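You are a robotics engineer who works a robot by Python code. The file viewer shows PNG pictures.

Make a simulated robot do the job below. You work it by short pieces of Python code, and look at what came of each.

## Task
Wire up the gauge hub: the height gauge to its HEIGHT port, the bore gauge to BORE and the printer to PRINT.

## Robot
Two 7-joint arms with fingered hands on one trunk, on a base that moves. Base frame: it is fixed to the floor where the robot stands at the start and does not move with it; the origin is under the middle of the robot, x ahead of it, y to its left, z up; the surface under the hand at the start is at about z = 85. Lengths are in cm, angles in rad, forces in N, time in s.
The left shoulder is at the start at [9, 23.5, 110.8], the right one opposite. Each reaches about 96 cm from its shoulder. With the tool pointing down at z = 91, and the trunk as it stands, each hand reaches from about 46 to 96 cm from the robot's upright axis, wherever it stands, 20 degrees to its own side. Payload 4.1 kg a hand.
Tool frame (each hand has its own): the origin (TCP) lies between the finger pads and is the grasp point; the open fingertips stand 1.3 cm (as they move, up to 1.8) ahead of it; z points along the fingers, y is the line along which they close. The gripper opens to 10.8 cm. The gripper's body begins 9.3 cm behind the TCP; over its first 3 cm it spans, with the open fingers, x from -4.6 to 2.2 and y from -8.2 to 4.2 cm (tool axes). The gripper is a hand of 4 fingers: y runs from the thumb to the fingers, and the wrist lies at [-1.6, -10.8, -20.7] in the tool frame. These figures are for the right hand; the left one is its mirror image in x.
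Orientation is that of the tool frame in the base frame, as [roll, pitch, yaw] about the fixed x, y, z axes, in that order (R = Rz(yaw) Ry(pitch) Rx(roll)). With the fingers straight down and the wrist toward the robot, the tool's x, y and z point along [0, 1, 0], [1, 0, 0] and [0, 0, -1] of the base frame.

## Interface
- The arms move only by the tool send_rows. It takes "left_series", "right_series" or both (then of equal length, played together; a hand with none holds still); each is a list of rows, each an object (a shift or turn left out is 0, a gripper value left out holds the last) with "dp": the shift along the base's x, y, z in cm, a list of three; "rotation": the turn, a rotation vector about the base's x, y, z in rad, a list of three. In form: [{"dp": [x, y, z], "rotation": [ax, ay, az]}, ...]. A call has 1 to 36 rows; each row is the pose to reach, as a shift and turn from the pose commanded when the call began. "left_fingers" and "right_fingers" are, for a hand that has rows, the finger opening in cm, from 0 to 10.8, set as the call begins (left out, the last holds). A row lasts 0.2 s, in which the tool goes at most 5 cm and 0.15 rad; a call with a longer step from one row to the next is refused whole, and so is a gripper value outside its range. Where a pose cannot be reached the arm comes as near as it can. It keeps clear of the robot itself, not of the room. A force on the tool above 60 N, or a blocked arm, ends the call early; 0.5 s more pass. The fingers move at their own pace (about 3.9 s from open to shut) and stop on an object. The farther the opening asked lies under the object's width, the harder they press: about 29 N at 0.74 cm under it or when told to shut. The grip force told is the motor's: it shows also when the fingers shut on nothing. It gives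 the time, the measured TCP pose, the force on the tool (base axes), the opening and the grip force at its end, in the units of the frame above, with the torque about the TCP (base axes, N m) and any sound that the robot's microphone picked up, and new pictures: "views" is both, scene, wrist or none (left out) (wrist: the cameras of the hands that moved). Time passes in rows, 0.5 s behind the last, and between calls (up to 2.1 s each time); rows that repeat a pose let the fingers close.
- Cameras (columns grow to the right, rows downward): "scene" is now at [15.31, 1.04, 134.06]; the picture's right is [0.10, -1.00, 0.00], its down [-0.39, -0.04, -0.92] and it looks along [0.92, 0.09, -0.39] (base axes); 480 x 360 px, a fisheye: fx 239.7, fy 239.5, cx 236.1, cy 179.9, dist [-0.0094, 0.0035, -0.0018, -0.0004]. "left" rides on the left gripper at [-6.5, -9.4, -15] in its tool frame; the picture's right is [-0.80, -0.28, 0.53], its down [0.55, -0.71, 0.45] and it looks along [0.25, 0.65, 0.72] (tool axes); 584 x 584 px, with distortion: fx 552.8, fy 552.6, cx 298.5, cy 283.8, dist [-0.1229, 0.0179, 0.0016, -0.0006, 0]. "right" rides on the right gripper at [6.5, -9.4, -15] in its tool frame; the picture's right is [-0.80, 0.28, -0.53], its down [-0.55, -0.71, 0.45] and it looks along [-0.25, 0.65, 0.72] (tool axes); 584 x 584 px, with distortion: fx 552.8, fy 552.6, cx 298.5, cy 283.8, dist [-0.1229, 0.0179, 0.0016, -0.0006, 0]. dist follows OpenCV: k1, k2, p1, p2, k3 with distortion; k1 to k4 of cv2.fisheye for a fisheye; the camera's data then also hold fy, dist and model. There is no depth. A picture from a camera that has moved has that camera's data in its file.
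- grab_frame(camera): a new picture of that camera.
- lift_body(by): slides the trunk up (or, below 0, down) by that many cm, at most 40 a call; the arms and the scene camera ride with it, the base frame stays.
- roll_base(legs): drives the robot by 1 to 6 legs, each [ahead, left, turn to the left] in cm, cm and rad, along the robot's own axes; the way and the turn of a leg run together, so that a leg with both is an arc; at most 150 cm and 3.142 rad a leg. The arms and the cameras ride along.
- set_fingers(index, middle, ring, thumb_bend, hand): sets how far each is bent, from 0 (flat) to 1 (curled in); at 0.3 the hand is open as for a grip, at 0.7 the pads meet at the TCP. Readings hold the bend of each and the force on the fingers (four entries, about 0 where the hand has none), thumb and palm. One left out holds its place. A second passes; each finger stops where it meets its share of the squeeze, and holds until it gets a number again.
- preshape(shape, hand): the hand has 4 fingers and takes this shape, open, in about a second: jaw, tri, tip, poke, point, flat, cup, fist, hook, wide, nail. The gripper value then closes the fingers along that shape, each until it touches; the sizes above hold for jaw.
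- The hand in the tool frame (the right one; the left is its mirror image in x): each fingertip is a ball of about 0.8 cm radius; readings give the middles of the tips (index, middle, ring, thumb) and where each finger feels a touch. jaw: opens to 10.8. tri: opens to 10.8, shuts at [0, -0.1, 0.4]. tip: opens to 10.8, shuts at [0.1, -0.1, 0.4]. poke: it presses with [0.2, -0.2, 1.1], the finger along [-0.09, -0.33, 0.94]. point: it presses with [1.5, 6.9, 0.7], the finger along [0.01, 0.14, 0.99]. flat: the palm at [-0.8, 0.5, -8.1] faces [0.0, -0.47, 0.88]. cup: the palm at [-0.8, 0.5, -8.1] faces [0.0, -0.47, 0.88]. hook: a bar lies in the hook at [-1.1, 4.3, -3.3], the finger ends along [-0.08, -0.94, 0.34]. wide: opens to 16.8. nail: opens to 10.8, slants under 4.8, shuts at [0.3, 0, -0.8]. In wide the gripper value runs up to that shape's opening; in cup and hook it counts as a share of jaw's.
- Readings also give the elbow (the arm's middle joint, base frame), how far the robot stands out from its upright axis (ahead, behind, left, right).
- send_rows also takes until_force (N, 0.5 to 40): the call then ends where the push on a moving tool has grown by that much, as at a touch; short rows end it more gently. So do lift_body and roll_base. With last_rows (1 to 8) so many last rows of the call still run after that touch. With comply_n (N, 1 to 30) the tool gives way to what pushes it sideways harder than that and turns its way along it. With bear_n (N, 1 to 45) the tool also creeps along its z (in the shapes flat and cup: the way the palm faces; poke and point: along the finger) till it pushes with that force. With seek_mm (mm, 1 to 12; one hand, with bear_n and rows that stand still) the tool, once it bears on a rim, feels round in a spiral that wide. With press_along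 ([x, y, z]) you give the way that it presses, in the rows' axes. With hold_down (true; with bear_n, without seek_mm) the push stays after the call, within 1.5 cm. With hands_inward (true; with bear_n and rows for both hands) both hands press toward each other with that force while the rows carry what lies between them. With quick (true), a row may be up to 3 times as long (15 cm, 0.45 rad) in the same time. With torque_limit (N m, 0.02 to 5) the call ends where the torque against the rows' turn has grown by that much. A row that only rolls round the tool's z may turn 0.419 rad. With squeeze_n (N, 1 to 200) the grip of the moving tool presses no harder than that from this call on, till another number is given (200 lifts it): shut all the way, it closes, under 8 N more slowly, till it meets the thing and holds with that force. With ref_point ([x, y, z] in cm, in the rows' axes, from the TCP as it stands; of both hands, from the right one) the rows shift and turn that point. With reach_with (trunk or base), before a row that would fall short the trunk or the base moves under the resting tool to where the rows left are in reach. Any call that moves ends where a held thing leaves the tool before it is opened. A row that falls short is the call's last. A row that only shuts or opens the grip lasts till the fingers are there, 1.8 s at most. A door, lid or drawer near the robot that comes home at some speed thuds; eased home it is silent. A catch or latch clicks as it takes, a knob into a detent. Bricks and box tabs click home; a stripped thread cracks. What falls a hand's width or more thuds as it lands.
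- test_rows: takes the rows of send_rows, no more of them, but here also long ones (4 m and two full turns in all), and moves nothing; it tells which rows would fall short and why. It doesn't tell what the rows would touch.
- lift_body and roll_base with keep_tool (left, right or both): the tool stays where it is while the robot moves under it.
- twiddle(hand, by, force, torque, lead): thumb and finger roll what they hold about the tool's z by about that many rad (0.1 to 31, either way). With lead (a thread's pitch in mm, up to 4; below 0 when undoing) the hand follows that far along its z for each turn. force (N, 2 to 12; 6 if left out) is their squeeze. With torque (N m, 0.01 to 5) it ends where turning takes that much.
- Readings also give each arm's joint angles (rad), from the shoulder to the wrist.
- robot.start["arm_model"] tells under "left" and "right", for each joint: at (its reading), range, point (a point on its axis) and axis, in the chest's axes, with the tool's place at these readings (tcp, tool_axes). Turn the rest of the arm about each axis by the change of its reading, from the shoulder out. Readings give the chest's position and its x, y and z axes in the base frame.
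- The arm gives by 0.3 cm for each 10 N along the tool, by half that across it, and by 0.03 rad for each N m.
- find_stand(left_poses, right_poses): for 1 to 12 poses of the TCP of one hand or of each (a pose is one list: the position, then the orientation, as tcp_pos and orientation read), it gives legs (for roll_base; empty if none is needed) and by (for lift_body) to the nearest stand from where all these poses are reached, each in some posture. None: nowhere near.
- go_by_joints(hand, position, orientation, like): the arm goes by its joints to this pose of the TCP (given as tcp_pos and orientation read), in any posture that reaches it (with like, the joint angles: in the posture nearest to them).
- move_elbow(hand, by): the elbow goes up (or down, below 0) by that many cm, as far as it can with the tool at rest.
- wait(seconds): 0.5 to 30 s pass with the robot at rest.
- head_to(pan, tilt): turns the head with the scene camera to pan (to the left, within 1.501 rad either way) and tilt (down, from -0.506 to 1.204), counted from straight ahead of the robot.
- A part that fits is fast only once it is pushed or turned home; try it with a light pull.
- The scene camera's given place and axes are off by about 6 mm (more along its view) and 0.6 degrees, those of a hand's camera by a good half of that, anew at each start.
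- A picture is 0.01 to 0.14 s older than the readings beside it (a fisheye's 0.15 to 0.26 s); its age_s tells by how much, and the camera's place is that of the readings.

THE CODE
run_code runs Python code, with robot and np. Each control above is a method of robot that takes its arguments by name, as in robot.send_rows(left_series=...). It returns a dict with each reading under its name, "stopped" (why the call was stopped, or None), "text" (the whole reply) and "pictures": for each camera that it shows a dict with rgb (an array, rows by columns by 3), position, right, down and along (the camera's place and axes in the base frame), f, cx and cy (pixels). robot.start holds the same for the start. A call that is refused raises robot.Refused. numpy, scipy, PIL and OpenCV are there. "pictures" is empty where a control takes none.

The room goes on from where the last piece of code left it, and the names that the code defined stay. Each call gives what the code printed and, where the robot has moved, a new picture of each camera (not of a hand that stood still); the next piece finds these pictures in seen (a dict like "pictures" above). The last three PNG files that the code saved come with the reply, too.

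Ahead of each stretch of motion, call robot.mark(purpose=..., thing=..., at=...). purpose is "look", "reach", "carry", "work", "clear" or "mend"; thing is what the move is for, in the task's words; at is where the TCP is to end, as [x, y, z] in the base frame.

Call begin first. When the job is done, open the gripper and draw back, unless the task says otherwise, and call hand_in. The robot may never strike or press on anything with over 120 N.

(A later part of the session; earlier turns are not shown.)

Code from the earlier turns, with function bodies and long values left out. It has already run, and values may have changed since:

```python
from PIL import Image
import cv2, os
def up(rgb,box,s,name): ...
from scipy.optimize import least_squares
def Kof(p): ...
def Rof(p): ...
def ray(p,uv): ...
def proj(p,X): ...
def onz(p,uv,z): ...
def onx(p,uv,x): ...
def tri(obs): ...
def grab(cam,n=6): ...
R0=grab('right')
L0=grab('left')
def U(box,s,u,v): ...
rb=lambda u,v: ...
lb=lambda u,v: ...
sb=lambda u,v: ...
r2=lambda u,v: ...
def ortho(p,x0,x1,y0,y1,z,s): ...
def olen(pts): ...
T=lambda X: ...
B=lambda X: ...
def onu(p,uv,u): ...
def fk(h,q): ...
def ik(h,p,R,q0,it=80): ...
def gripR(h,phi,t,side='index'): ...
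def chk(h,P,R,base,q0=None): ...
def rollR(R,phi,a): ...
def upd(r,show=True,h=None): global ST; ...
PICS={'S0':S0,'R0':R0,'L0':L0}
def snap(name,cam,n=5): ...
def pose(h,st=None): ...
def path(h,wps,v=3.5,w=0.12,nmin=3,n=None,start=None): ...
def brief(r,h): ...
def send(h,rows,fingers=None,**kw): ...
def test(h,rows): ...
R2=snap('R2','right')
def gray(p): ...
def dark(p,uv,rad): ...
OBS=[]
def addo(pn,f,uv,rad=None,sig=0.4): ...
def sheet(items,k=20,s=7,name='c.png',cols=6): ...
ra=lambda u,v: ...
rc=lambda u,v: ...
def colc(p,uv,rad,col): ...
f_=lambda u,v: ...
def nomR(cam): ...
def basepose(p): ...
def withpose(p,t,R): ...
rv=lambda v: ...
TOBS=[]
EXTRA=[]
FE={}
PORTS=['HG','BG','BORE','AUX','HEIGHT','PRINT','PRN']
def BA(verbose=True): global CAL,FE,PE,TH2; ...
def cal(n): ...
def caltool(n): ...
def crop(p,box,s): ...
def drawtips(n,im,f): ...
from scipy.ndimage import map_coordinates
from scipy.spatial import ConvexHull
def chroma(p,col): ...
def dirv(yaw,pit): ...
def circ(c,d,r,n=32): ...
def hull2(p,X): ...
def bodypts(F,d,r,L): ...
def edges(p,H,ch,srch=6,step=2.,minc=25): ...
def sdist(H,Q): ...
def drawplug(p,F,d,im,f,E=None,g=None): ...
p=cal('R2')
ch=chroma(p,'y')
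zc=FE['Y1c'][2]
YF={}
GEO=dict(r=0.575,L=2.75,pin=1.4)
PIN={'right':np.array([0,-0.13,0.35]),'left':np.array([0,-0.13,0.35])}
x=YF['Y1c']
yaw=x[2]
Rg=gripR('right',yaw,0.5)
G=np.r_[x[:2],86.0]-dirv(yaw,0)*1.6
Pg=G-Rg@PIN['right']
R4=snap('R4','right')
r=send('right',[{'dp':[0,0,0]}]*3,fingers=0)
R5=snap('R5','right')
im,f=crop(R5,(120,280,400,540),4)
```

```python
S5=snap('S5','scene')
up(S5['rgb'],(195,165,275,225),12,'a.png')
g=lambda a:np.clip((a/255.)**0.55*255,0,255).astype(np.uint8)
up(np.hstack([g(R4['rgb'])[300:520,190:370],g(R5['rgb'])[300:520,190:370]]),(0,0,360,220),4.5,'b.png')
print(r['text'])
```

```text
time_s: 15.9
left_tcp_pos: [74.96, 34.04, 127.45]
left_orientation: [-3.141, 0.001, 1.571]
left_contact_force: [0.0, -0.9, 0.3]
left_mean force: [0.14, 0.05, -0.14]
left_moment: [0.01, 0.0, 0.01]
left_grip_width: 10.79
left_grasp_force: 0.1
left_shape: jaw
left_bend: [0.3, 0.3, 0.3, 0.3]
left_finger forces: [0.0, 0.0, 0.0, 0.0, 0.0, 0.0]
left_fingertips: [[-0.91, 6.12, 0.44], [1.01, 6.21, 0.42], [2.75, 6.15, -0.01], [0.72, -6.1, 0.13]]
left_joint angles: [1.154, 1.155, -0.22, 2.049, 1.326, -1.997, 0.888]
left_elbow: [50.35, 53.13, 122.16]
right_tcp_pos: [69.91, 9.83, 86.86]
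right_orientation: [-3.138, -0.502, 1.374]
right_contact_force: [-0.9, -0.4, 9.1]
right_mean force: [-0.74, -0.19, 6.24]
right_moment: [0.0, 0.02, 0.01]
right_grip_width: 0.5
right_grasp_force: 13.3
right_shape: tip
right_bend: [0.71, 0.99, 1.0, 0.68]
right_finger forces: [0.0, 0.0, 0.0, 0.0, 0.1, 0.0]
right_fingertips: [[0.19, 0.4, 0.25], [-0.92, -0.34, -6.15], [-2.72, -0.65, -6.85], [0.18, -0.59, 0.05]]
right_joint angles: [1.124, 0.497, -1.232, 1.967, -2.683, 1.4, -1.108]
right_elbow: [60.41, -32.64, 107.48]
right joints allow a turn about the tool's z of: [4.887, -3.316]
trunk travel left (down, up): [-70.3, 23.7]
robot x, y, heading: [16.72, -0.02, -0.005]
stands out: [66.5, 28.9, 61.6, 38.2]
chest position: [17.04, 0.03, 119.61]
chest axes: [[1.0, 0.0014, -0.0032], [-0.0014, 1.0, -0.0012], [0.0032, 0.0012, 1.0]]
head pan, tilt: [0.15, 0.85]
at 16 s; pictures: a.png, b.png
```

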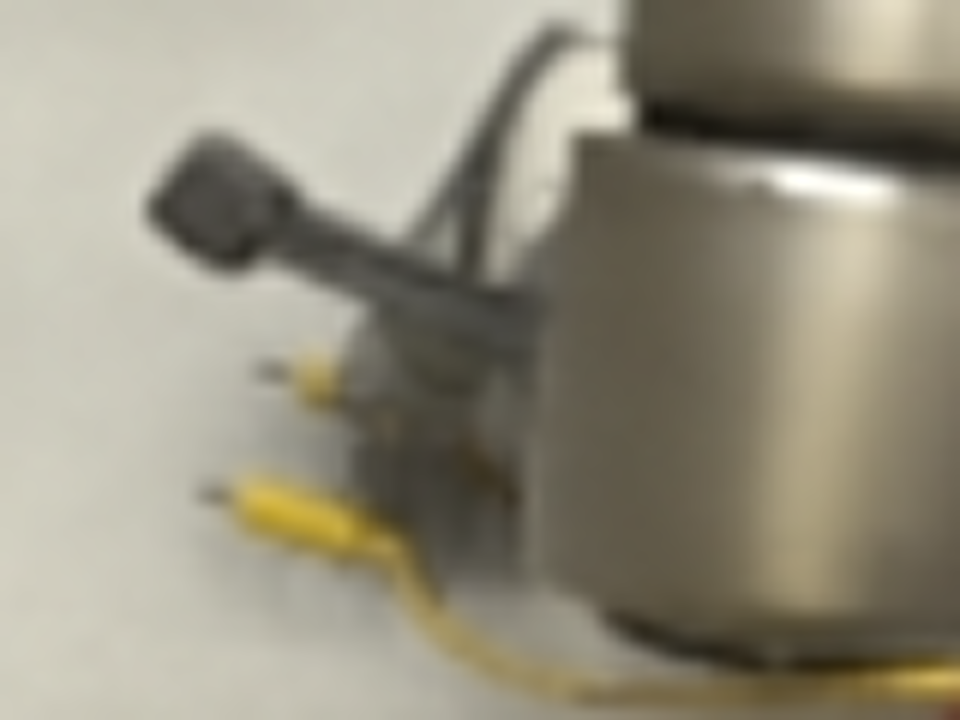

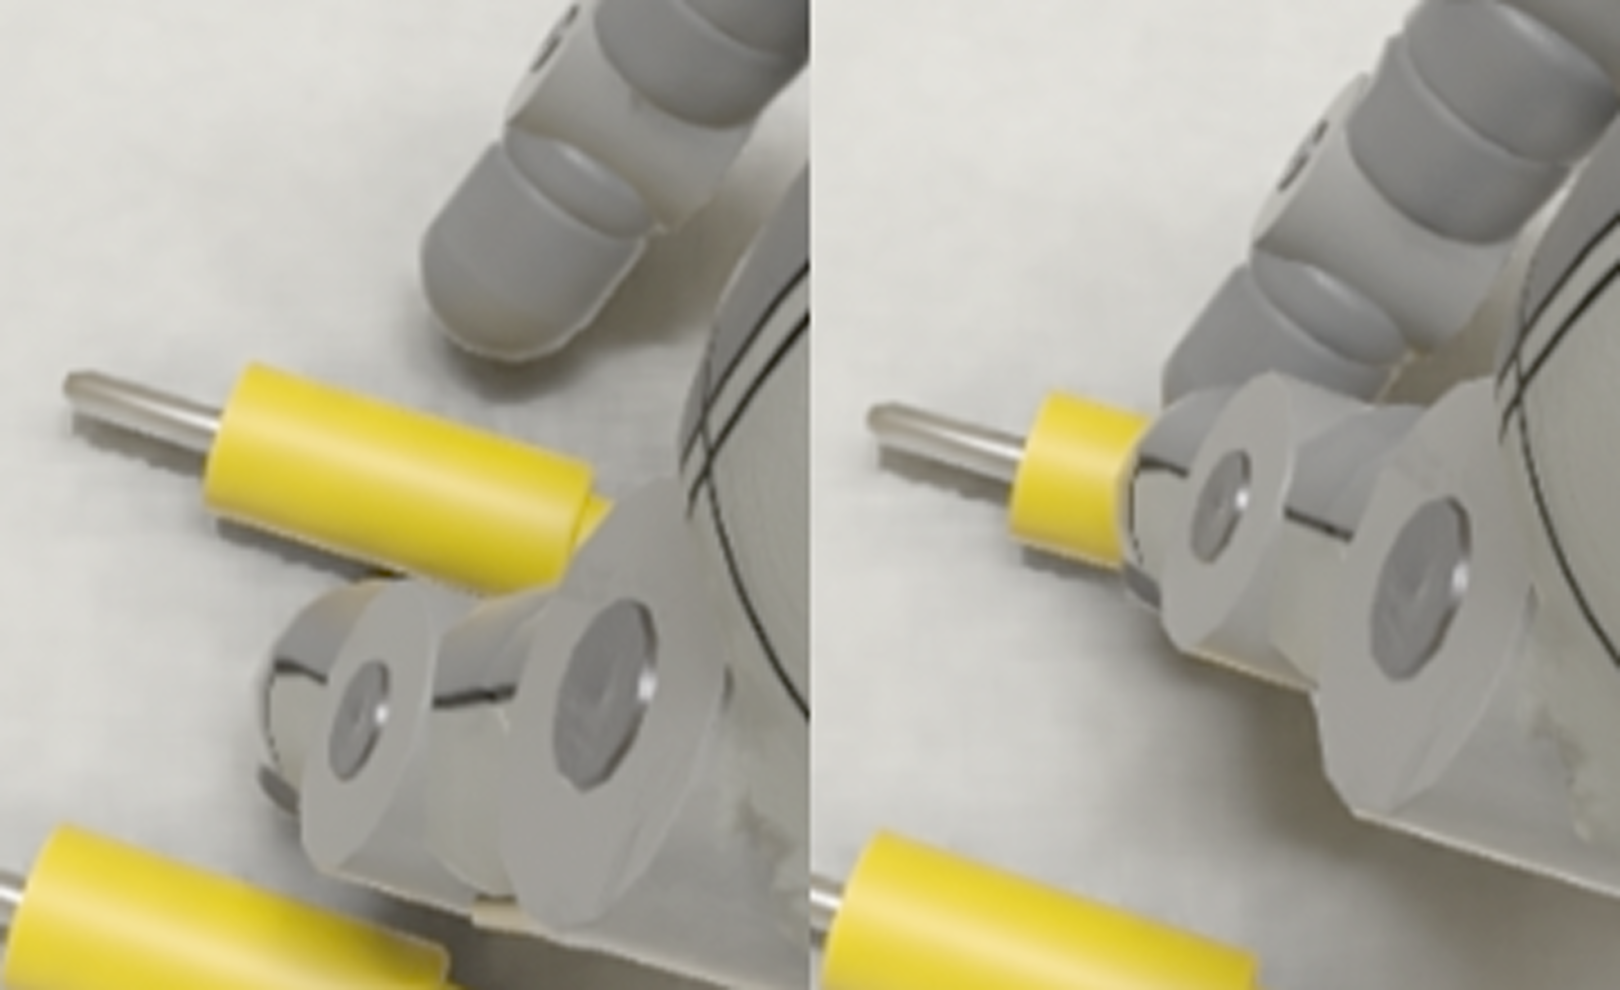

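```python
r=upd(robot.wait(seconds=0.5)); brief(r,'right')
R6=snap('R6','right')
im,f=crop(R6,(120,280,400,540),4);drawtips('R6',im,f);drawplug(cal('R6'),np.r_[x[:2],zc],dirv(yaw,0),im,f);Image.fromarray(im).save('a.png')
```

```text
t 16.4 stopped: None | pos [69.91  9.9  86.71] T [70.6   1.04 86.71] F [-1.2, -1.5, 11.3] M [0.03, 0.0, 0.01] w 0.45 gf 4.6
  ff [0.1, 0.0, 0.0, 0.1, 15.4, 0.0] bend [0.71, 0.97, 0.98, 0.69] tips [[0.45, 0.52, 0.33], [-0.95, -0.43, -5.71], [-2.71, -0.72, -6.45], [0.18, -0.59, 0.05]] 
  q [1.124, 0.497, -1.232, 1.967, -2.683, 1.4, -1.108] elbowT [ 55.8 -40.  107.5]
   left_mean force : [0.42, -0.01, -0.67]
   right_mean force : [-1.38, -0.91, 9.94]
   right_touch : [None, None, None, [0.07, -0.15, 0.53]]
at 16 s; pictures: scene, a.png
```

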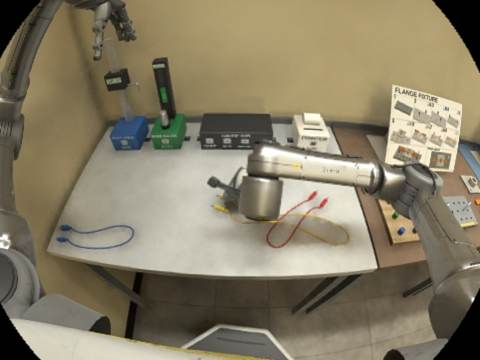

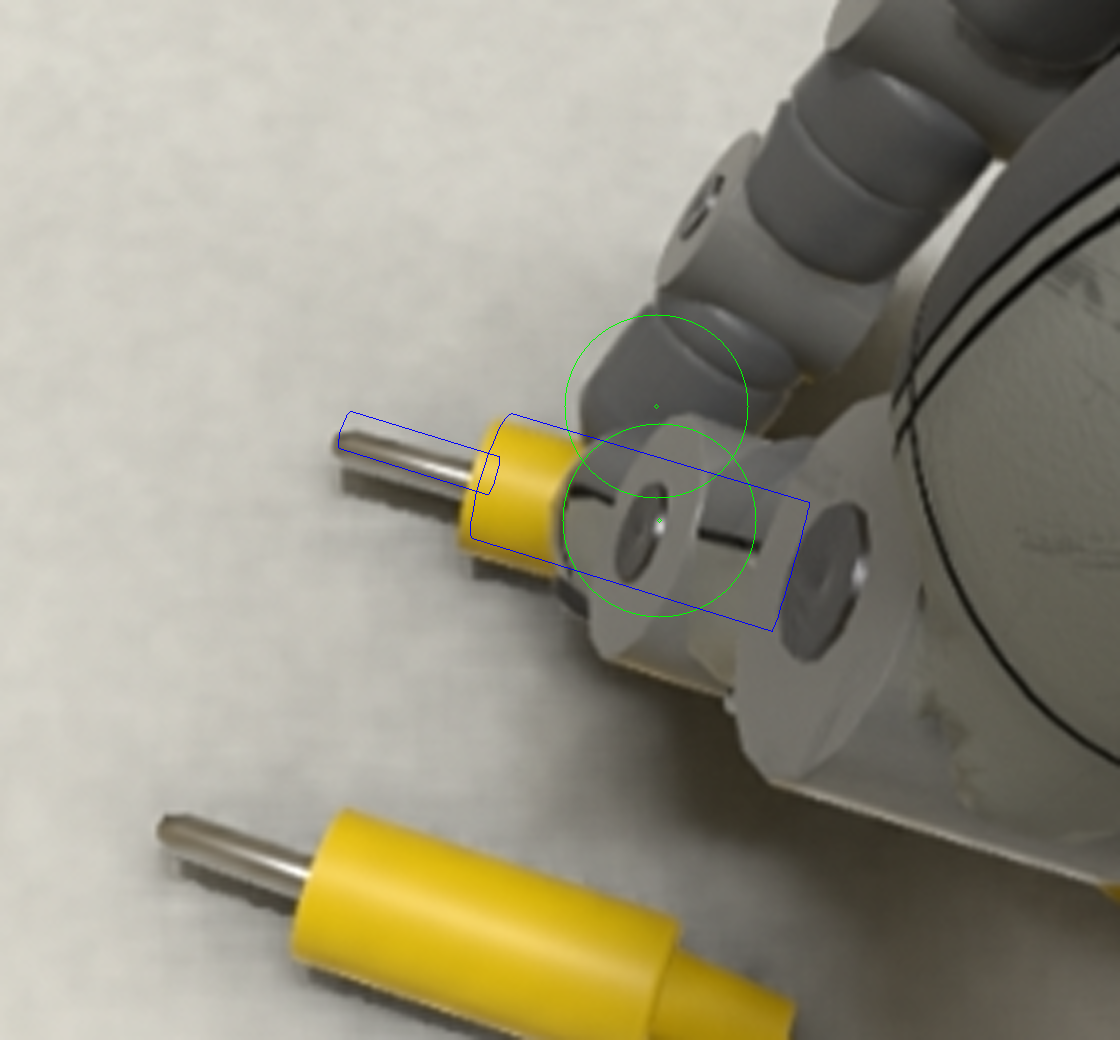

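```python
Rg=gripR('right',yaw,0.0)
G=np.r_[x[:2],0]-dirv(yaw,0)*1.6+[-0.15,0,0]
Pg=G-Rg@np.array([0.3,-0.1,0]); Pg[2]=88.8
robot.mark(purpose='mend',thing='yellow lead (height gauge), first plug',at=Pg.round(1).tolist())
rows=[{'dp':[0,0,0.15]},{'dp':[0,0,0.3]},{'dp':[0,0,0.5]}]
p0,R0_=pose('right')
rows+=[{'dp':(np.array(q['dp'])+[0,0,.5]).tolist(),'rotation':q['rotation']} for q in path('right',[(Pg,Rg)])]
r=send('right',rows,fingers=2.6)
r=upd(robot.preshape(shape='nail',hand='right')); brief(r,'right')
R7=snap('R7','right')
```

```text
t 18.5 stopped: None | pos [69.98  9.83 88.88] T [70.66  0.96 88.88] F [0.0, -0.2, -0.2] M [0.03, 0.04, 0.0] w 2.83 gf 0.0
  ff [0.0, 0.1, 0.0, 0.0, 0.1, 0.1] bend [0.6, 0.93, 0.95, 0.59] tips [[0.0, 2.1, 0.39], [-0.89, -0.46, -5.09], [-2.7, -0.78, -5.97], [-0.04, -2.23, 0.28]] 
  q [1.417, 0.311, -1.333, 1.716, -2.351, 1.707, -1.304] elbowT [ 60.7 -30.1 115.5]
   right joints allow a turn about the tool's z of : [4.712, -1.396]
t 19.4 stopped: None | pos [70.    9.82 88.88] T [70.68  0.95 88.88] F [0.3, -1.0, -0.3] M [-0.01, 0.0, 0.01] w 9.95 gf 0.0
  ff [0.0, 0.1, 0.0, 0.1, 0.1, 0.0] bend [0.32, 0.93, 0.95, 0.3] tips [[0.0, 6.03, 0.31], [-0.89, -0.46, -5.09], [-2.7, -0.78, -5.97], [-0.6, -6.11, 0.2]] 
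  q [1.415, 0.309, -1.333, 1.712, -2.353, 1.707, -1.306] elbowT [ 60.5 -30.  115.5]
at 20 s; pictures: scene, right
```

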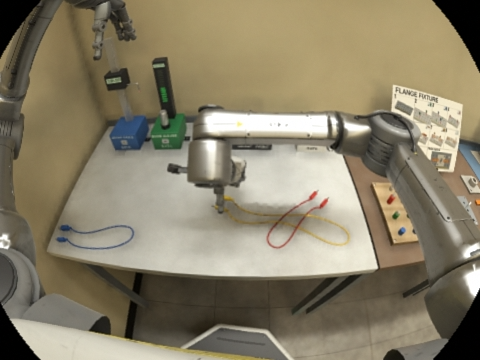

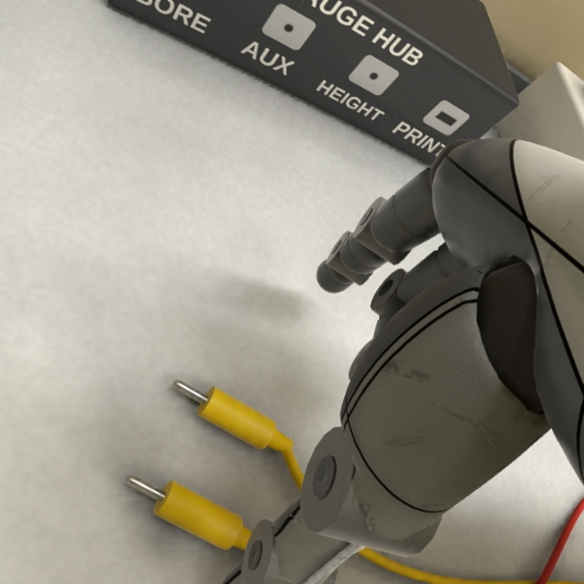

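```python
def autoports(n,names=None):
    p=cal(n)
    for k in (names or PORTS):
        uv=proj(p,FE[k]); D=(FE[k]-p['position'])@p['along']
        if D>0 and 8<uv[0]<576 and 8<uv[1]<576:
            addo(n,k,uv,rad=552/D*(0.85 if k=='PRINT' else 0.75 if k=='PRN' else 0.55))
autoports('R4',['BORE','AUX','HEIGHT','PRINT']);autoports('R7',['AUX','HEIGHT','PRINT'])
EXTRA[:]=[('Y1c',np.array([0,0,85.6]),np.array([1e6,1e6,.1]))]
def fitlying(n,col,F0,yaw0,tipuv=None,z=None,name='a.png',g=None,free=False):
    g=g or GEO; p=cal(n);ch=chroma(p,col); z=FE['Y1c'][2] if z is None else z
    x=np.r_[F0[:2],yaw0,g['r']]
    for it in range(4):
        E=edges(p,hull2(p,bodypts(np.r_[x[:2],z],dirv(x[2],0),x[3],g['L'])),ch,srch=10 if it==0 else 5)
        F=np.r_[x[:2],z];d=dirv(x[2],0);a,b=proj(p,F),proj(p,F-d*g['L']);E=E[(E-a)@(b-a)/((b-a)@(b-a))<0.85]
        def res(x):
            F=np.r_[x[:2],z];d=dirv(x[2],0); return np.r_[sdist(hull2(p,bodypts(F,d,x[3],g['L'])),E),[] if tipuv is None else 2*(proj(p,F+d*g['pin'])-tipuv)]
        x=least_squares(res,x,loss='soft_l1',f_scale=.4).x
    F=np.r_[x[:2],z];c=proj(p,F-dirv(x[2],0)).round().astype(int);c=np.clip(c,90,494)
    im,f=crop(p,(c[0]-90,c[1]-90,c[0]+90,c[1]+90),5);drawplug(p,F,dirv(x[2],0),im,f,E,g);Image.fromarray(im).save(name)
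    print(n,'front',F,'T',T(F),'yaw',x[2],'r',x[3],len(E)); return F,x[2]
F2,y2=fitlying('R7','y',YF['Y2c'],1.374,name='b.png',z=85.79); addo('R7','Y2c',proj(cal('R7'),F2-dirv(y2,0)*1.375),sig=1)
F2,y2=fitlying('R4','y',YF['Y2c'],1.374,name='b.png',z=85.79); addo('R4','Y2c',proj(cal('R4'),F2-dirv(y2,0)*1.375),sig=1)
BA()
F2,y2=fitlying('R7','y',YF['Y2c'],1.374,name='b.png')
F1,y1=fitlying('R7','y',YF['Y1c'][:2]+[-.3,0],1.374)
sheet([o for o in OBS if o[0] in('R4','R7') and o[1] in PORTS],cols=7,s=5)
```

```text
R4 BORE [165.456  37.044] [-1.7  0.8]
R4 AUX [270.94   41.894] [-1.9  0.5]
R4 HEIGHT [374.077  48.675] [-2.   0.1]
R4 PRINT [472.244  57.316] [-2.  -0.1]
R7 AUX [288.177  27.551] [-1.9 -1. ]
R7 HEIGHT [373.274  75.662] [-1.8 -1.1]
R7 PRINT [445.646 118.179] [-1.8 -1.3]
R7 front [66.425 12.593 85.79 ] T [67.481  4.145 85.79 ] yaw 1.3705105696487436 r 0.581614248415435 79
R4 front [66.371 12.542 85.79 ] T [67.421  4.102 85.79 ] yaw 1.3729681435099452 r 0.5827767242279347 96
L0 [-0.008 -0.01  -0.012 -0.     0.    -0.   ] {}
L1 [ 0.003  0.01   0.008  0.    -0.     0.   ] {}
R0 [-0.019  0.023 -0.01   0.001  0.001  0.001] {}
R1 [ 0.019  0.002  0.022 -0.    -0.001  0.   ] {}
R2 [ 0.032  0.019 -0.024 -0.     0.     0.   ] {}
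R4 [ 0.    -0.033  0.009  0.    -0.    -0.001] {}
R7 [-0.026 -0.002  0.001  0.     0.    -0.   ] {}
S0 [ 0.011  0.003  0.005  0.    -0.     0.   ] {}
S1 [-0.012 -0.012 -0.006 -0.     0.    -0.   ] {}
tool obs R2 [0.098 0.68 ]
tool obs R0 [-0.085 -0.695]
tool obs L0 [-0.149 -0.189]
tool obs L0 [0.352 0.038]
cost 14.072748093944094 109 theta 0.12622354099645433
scene [ 0.438  0.259  0.441  0.003 -0.002 -0.   ] [0.292 0.339 0.252 0.004 0.004 0.003]
right [ 0.036 -0.104 -0.005  0.002 -0.002  0.004] [0.07  0.08  0.143 0.003 0.002 0.002]
left [ 0.123  0.006 -0.018 -0.     0.001  0.002] [0.099 0.093 0.198 0.003 0.003 0.003]
AUX [90.33 13.36 89.05] T [91.29  1.9  89.05] [0.14 0.07 0.12]
BG [87.66 34.33 89.05] T [91.28 23.04 89.05] [0.16 0.09 0.14]
BORE [89.6  19.12 89.05] T [91.29  7.71 89.05] [0.14 0.08 0.12]
HEIGHT [91.06  7.59 89.05] T [91.3  -3.92 89.05] [0.14 0.08 0.12]
HG [85.64 50.27 89.04] T [91.27 39.11 89.04] [0.18 0.15 0.14]
PRINT [91.8   1.81 89.05] T [91.3  -9.74 89.05] [0.14 0.09 0.12]
PRN [ 93.94 -15.35  89.06] T [ 91.27 -27.03  89.06] [0.18 0.11 0.14]
Y1c [70.05 10.4  85.61] T [70.8   1.52 85.61] [0.11 0.08 0.09]
Y2c [66.19 11.16 85.62] T [67.07  2.75 85.62] [0.1  0.07 0.1 ]
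r1tip [ 76.51 -16.27  85.62] T [ 73.86 -25.76  85.62] [0.15 0.11 0.1 ]
r2tip [ 74.21 -19.36  85.61] T [ 71.19 -28.53  85.61] [0.15 0.11 0.1 ]
scB [94.44 28.92 85.6 ] T [97.32 16.82 85.6 ] [0.19 0.11 0.16]
scHL [95.02 24.38 85.6 ] T [97.33 12.25 85.6 ] [0.19 0.11 0.17]
scHR [98.31 -1.89 85.6 ] T [ 97.29 -14.23  85.6 ] [0.2  0.11 0.16]
scP [99.06 -7.95 85.61] T [ 97.28 -20.33  85.61] [0.21 0.12 0.16]
R7 front [66.474 12.511 85.614] T [67.519  4.058 85.614] yaw 1.3700508295494005 r 0.5853697779705099 78
R7 front [70.19  11.579 85.614] T [71.089  2.667 85.614] yaw 1.3869373633507134 r 0.5774276378776372 75
at 20 s; pictures: b.png, a.png, c.png
```

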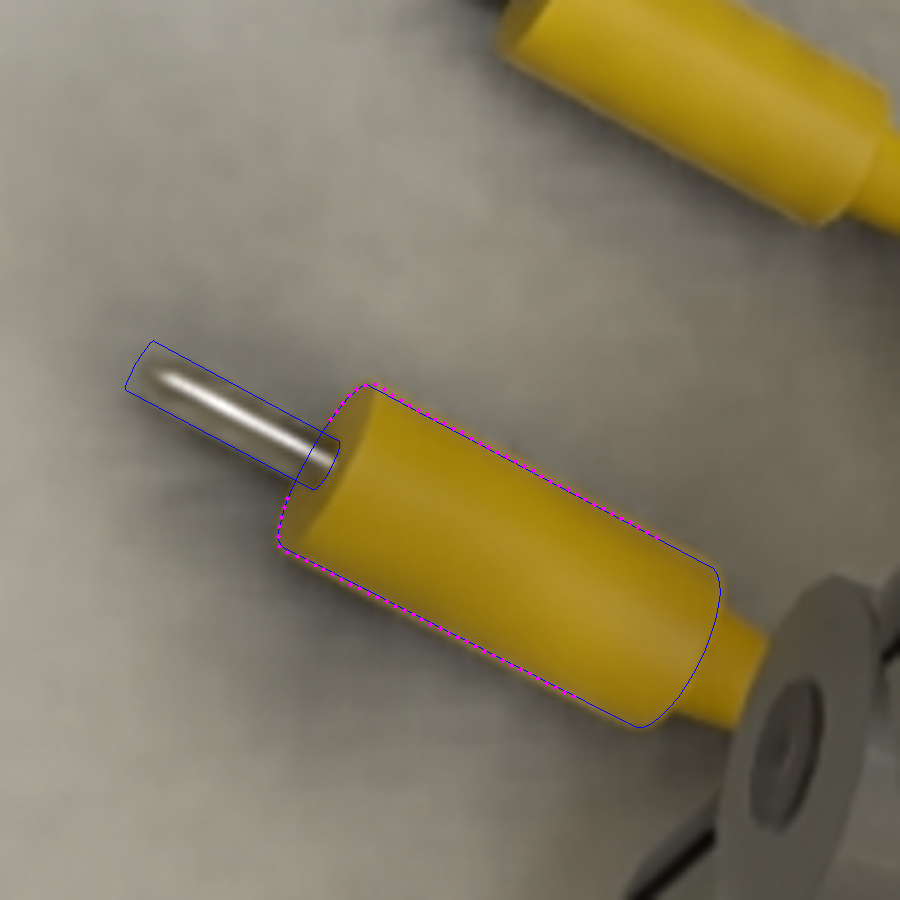

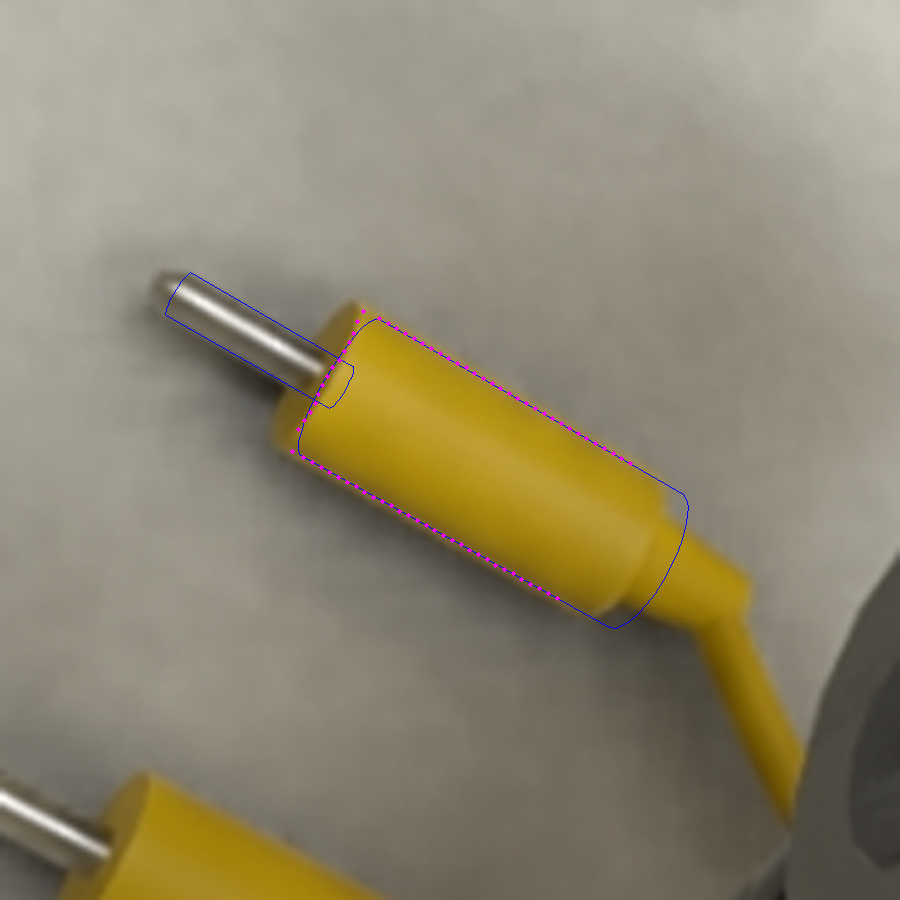

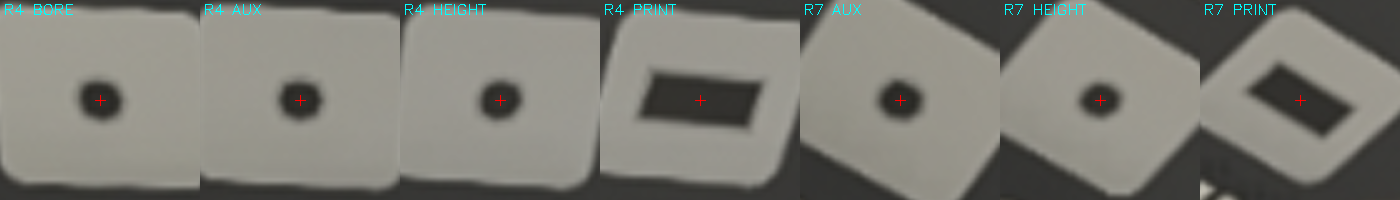

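```python
F1=F1+0.2*dirv(y1,0)
Rg=gripR('right',y1,0.0)
G=F1-dirv(y1,0)*1.6
Pg=G-Rg@np.array([0.3,-0.1,0]); Pg[2]=88.3
robot.mark(purpose='reach',thing='yellow lead (height gauge), first plug',at=[Pg[0],Pg[1],85.5])
r=send('right',path('right',[(Pg,Rg)],n=12),fingers=2.2)
R8=snap('R8','right')
im,f=crop(R8,(120,250,400,540),4);drawtips('R8',im,f);drawplug(cal('R8'),F1,dirv(y1,0),im,f);Image.fromarray(im).save('a.png')
```

```text
t 24.8 stopped: None | pos [69.77  9.89 88.2 ] T [70.46  1.04 88.2 ] F [0.1, 0.4, -0.2] M [-0.03, -0.01, -0.02] w 2.33 gf 0.2
  ff [0.1, 0.0, 0.0, 0.0, 0.0, 0.0] bend [0.7, 0.93, 0.95, 0.3] tips [[0.21, 1.94, -0.62], [-0.89, -0.46, -5.09], [-2.7, -0.78, -5.97], [-0.05, -2.06, -0.92]] 
  q [1.41, 0.309, -1.344, 1.712, -2.36, 1.691, -1.314] elbowT [ 60.4 -30.3 115.4]
   right joints allow a turn about the tool's z of : [4.712, -1.396]
at 25 s; pictures: scene, right, a.png
```

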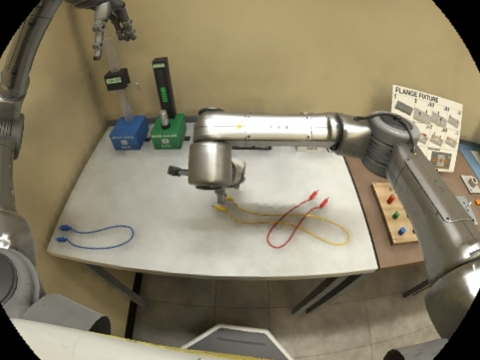

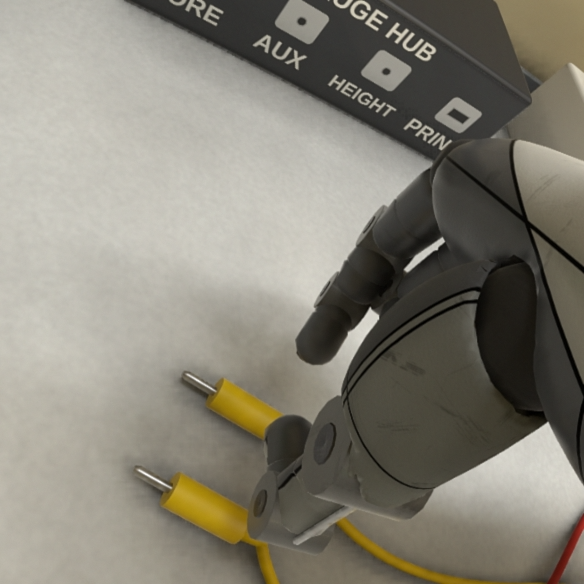

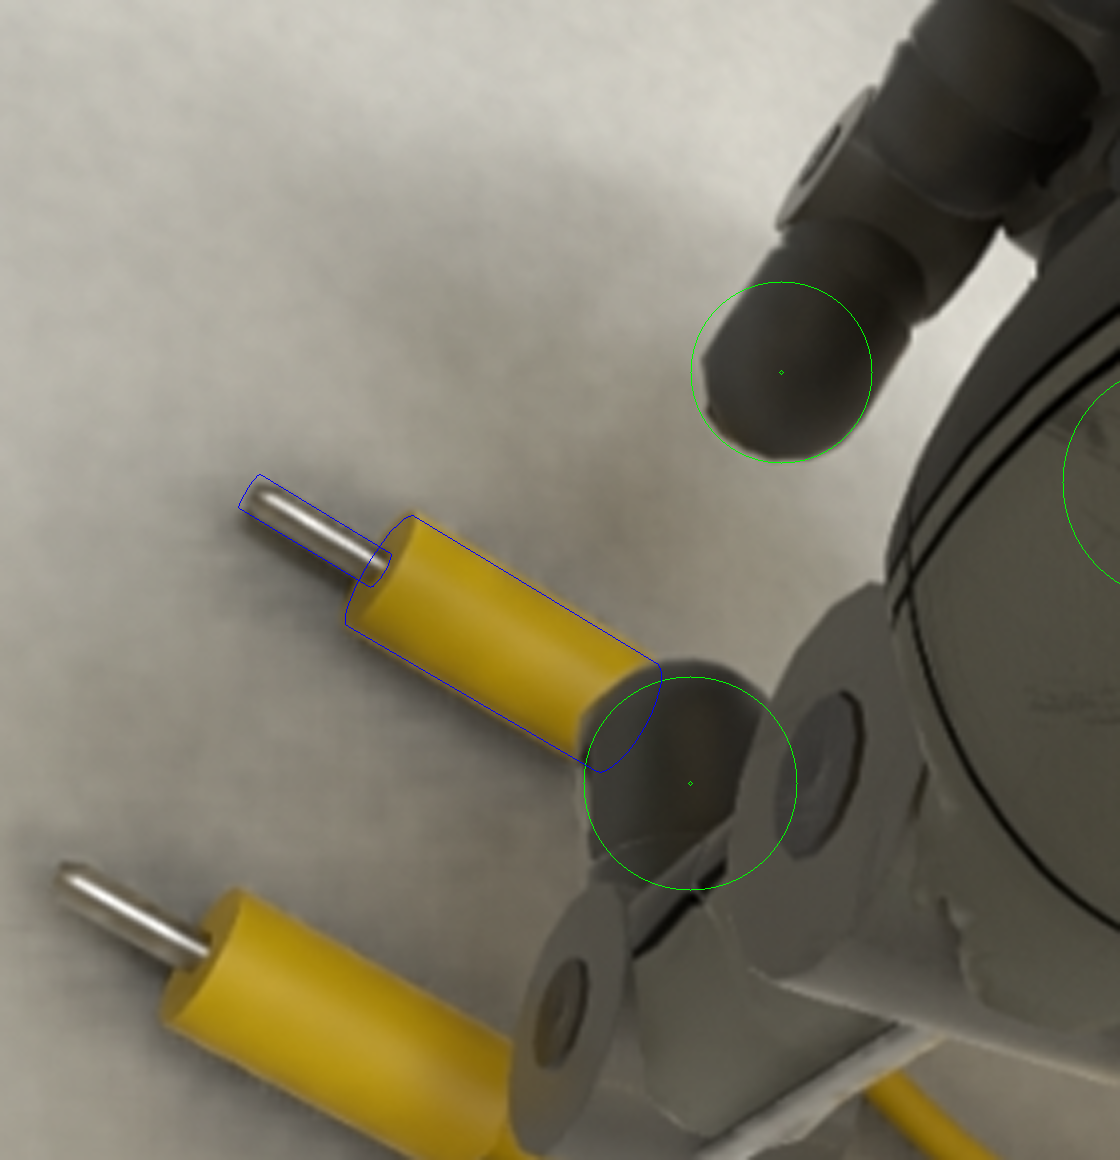

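```python
def tcpest(n):
    p=cal(n);q=caltool(n);R=Rof(p)@Rof(q).T;return p['position']-R@q['position'],R
autoports('R8',['AUX','HEIGHT','PRINT']);BA(False)
print(tcpest('R8')[0],Pg)
Pg[2]=85.6
r=send('right',path('right',[(Pg+[0.1,0,0],Rg)],v=0.9,start=tcpest('R8')))
r=send('right',[{'dp':[0,0,0]}]*4,bear_n=3)
R9=snap('R9','right')
r=send('right',[{'dp':[0,0,0]}]*6,fingers=0,squeeze_n=5,bear_n=3)
R10=snap('R10','right')
for n,nm in (('R9','a.png'),('R10','b.png')):
    im,f=crop(PICS[n],(120,250,400,540),4);drawtips(n,im,f);drawplug(cal(n),F1,dirv(y1,0),im,f);Image.fromarray(im).save(nm)
```

```text
R8 AUX [301.299  20.969] [ 0.4 -0.4]
R8 HEIGHT [385.8   71.16] [ 0.4 -0.4]
R8 PRINT [457.781 115.569] [ 0.5 -0.4]
[69.848  9.902 88.2  ] [69.978  9.89  88.3  ]
t 25.8 stopped: None | pos [69.91  9.79 85.54] T [70.59  0.93 85.54] F [0.7, -0.4, 0.5] M [-0.04, -0.02, -0.02] w 2.33 gf 0.1
  ff [0.1, 0.1, 0.0, 0.1, 0.0, 0.0] bend [0.7, 0.93, 0.95, 0.3] tips [[0.21, 1.94, -0.62], [-0.89, -0.46, -5.09], [-2.7, -0.78, -5.97], [-0.05, -2.06, -0.92]] 
  q [1.381, 0.291, -1.379, 1.681, -2.393, 1.662, -1.304] elbowT [ 60.  -29.9 113.8]
   right joints allow a turn about the tool's z of : [5.236, -1.396]
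t 27.1 stopped: None | pos [69.93  9.93 85.3 ] T [70.62  1.06 85.3 ] F [-0.1, -0.1, 3.1] M [0.06, 0.1, 0.0] w 2.13 gf 0.1
  ff [0.0, 0.0, 0.0, 0.1, 2.8, 0.0] bend [0.7, 0.93, 0.95, 0.29] tips [[0.21, 1.94, -0.62], [-0.89, -0.46, -5.09], [-2.7, -0.78, -5.97], [-0.01, -1.86, -0.89]] 
  q [1.379, 0.29, -1.381, 1.676, -2.393, 1.656, -1.306] elbowT [ 60.2 -29.8 113.7]
   left_mean force : [0.09, 0.13, -0.32]
   right_mean force : [0.47, -0.39, 1.08]
   right_touch : [None, None, None, [-0.12, -3.74, -0.65]]
   right joints allow a turn about the tool's z of : [5.236, -1.396]
t 29.2 stopped: None | pos [70.04  9.96 85.33] T [70.74  1.08 85.33] F [0.6, -0.2, 1.6] M [0.02, 0.09, -0.02] w 0.44 gf 5.0
  ff [4.9, 0.1, 0.1, 0.0, 6.6, 0.1] bend [0.72, 0.99, 1.0, 0.28] tips [[0.32, 1.17, -0.68], [-0.89, -0.21, -6.0], [-2.69, -0.58, -6.96], [0.18, -0.96, -0.8]] 
  q [1.377, 0.291, -1.382, 1.677, -2.395, 1.656, -1.302] elbowT [ 60.2 -29.9 113.6]
   left_mean force : [0.02, 0.13, -0.04]
   right_mean force : [0.21, -0.34, 2.23]
   right_touch : [[0.25, 0.76, -0.49], None, None, [0.04, -0.37, -0.36]]
   right joints allow a turn about the tool's z of : [5.236, -1.396]
at 29 s; pictures: scene, right, a.png, b.png
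```

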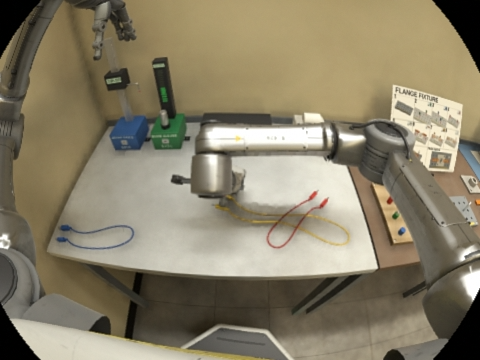

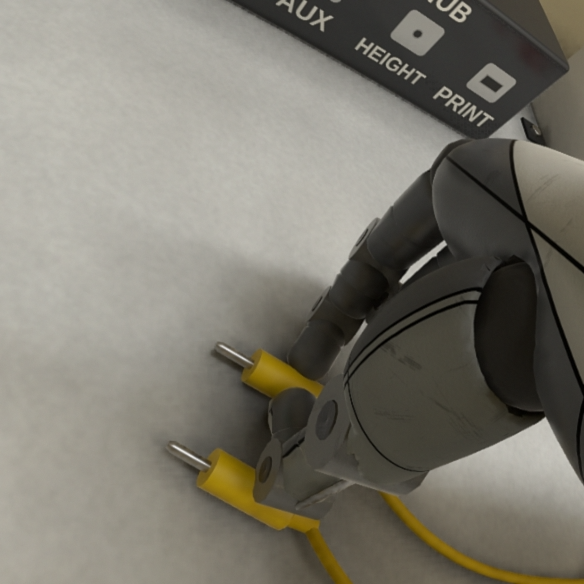

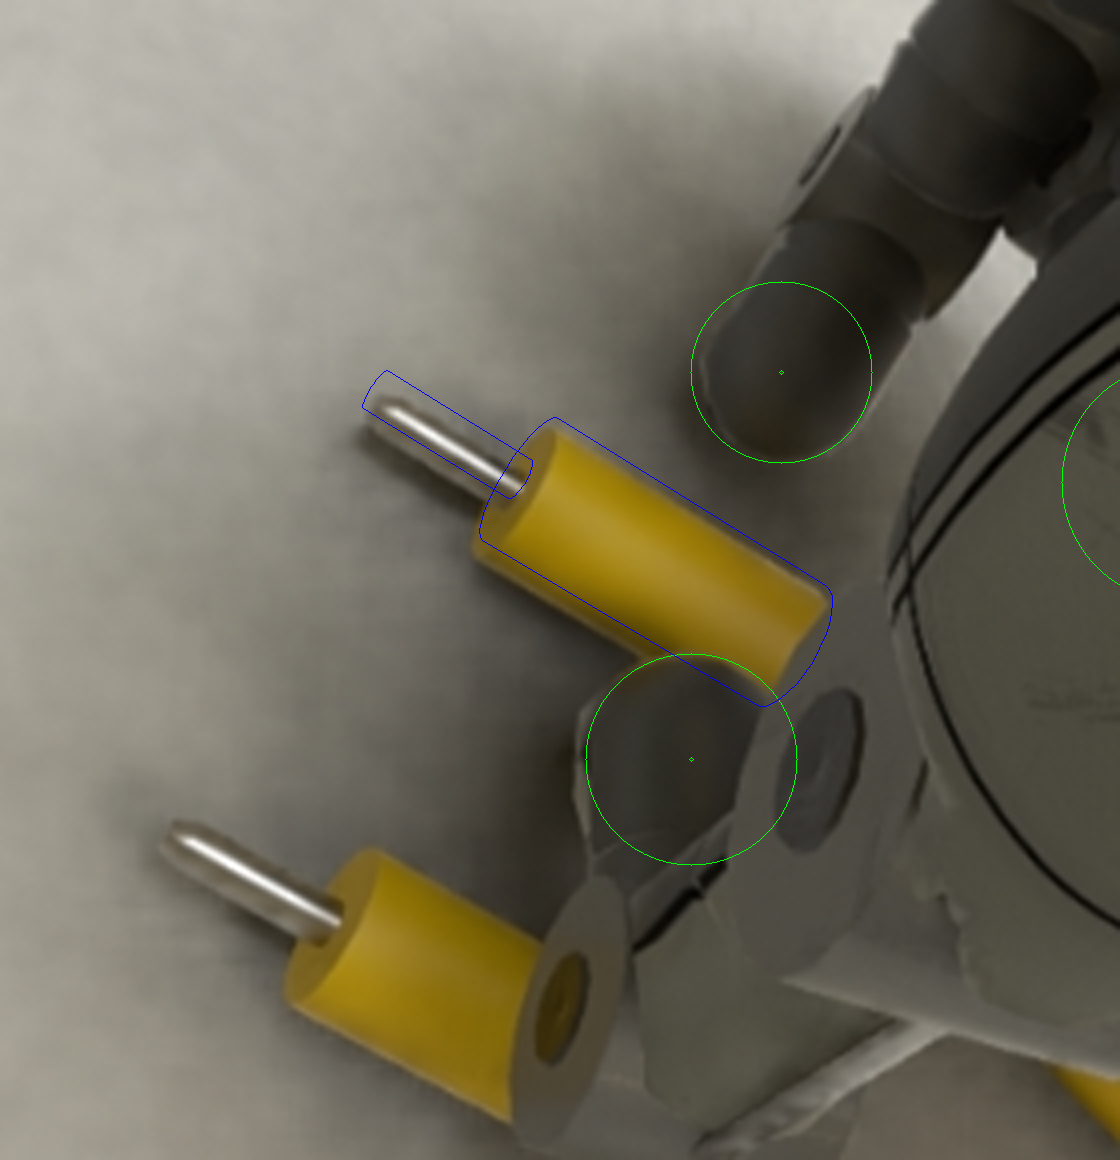

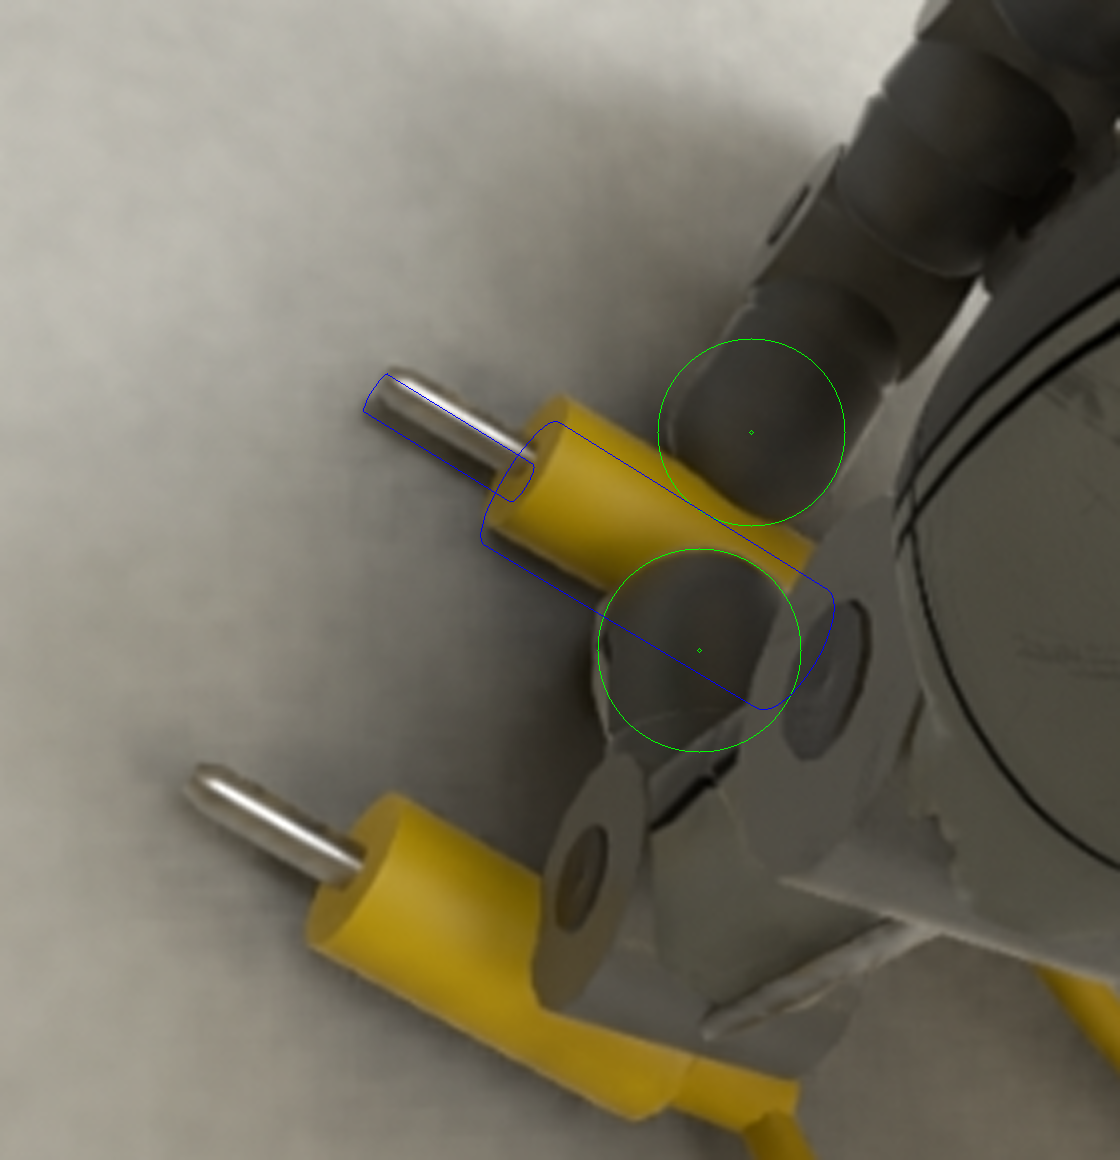

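```python
r=send('right',[{'dp':[0,0,0]}]*3,fingers=0,squeeze_n=14,bear_n=3)
if r['right_finger forces'][0]>5 and r['right_finger forces'][4]>5 and r['right_contact_force'][2]<6:
    robot.mark(purpose='carry',thing='yellow lead plug to the HEIGHT port',at=[89.1,7.3,88.7])
    r=send('right',[{'dp':[0,0,z]} for z in (0.4,1.2,2.0,2.8)])
R11=snap('R11','right')
im,f=crop(R11,(120,250,400,540),4);drawtips('R11',im,f);Image.fromarray(im).save('a.png')
```

```text
t 29.9 stopped: None | pos [70.04  9.95 85.33] T [70.74  1.07 85.33] F [0.2, -0.2, 2.4] M [0.03, 0.04, -0.01] w 0.44 gf 4.9
  ff [4.8, 0.2, 0.0, 0.0, 6.6, 0.0] bend [0.72, 0.97, 0.99, 0.28] tips [[0.32, 1.17, -0.68], [-0.95, -0.4, -5.72], [-2.72, -0.7, -6.66], [0.18, -0.96, -0.8]] 
  q [1.377, 0.291, -1.382, 1.679, -2.395, 1.656, -1.302] elbowT [ 60.2 -29.9 113.6]
   left_mean force : [-0.32, -0.07, 0.02]
   right_mean force : [0.44, 0.15, 3.15]
   right_touch : [[0.32, 0.75, -0.43], None, None, [-0.1, -0.39, -0.42]]
   right joints allow a turn about the tool's z of : [5.236, -1.396]
at 30 s; pictures: scene, a.png
```

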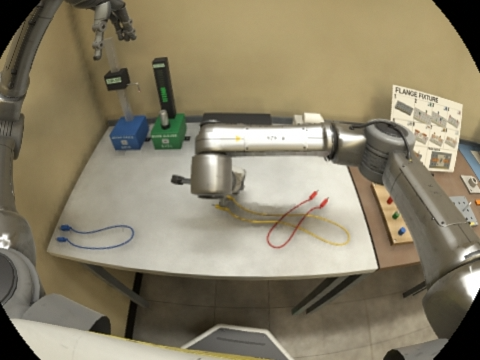

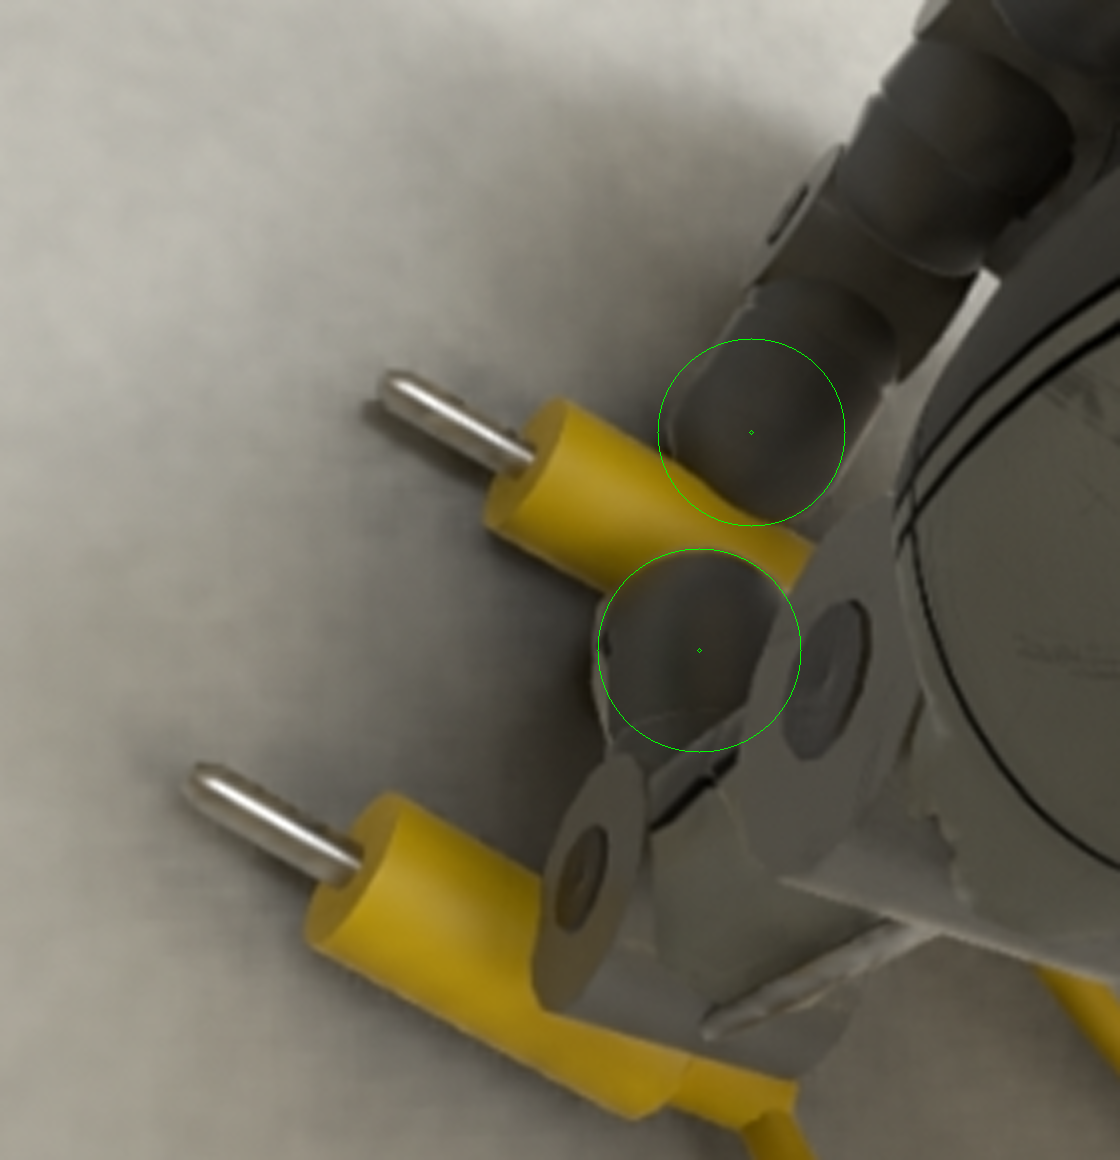

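```python
robot.mark(purpose='carry',thing='yellow lead plug to the HEIGHT port',at=[89.1,7.3,88.7])
r=send('right',[{'dp':[0,0,z]} for z in (0.3,0.9,1.6,2.3,2.9,3.3)],fingers=0,squeeze_n=14)
R12=snap('R12','right')
im,f=crop(R12,(120,250,400,540),4);drawtips('R12',im,f);Image.fromarray(im).save('a.png')
```

```text
t 31.6 stopped: None | pos [70.02  9.84 88.52] T [70.7   0.96 88.52] F [0.3, 0.8, -0.1] M [0.01, 0.01, -0.04] w 0.32 gf 14.6
  ff [12.0, 0.0, 0.1, 0.0, 11.6, 0.0] bend [0.73, 1.0, 1.0, 0.27] tips [[0.32, 1.17, -0.68], [-0.9, -0.3, -6.09], [-2.72, -0.49, -6.93], [0.18, -0.96, -0.8]] 
  q [1.422, 0.309, -1.349, 1.707, -2.344, 1.689, -1.307] elbowT [ 60.4 -30.  115.8]
   right_touch : [[-0.13, 0.73, -0.29], None, None, [-0.06, -0.44, -0.1]]
   right joints allow a turn about the tool's z of : [4.712, -1.396]
at 32 s; pictures: scene, right, a.png
```

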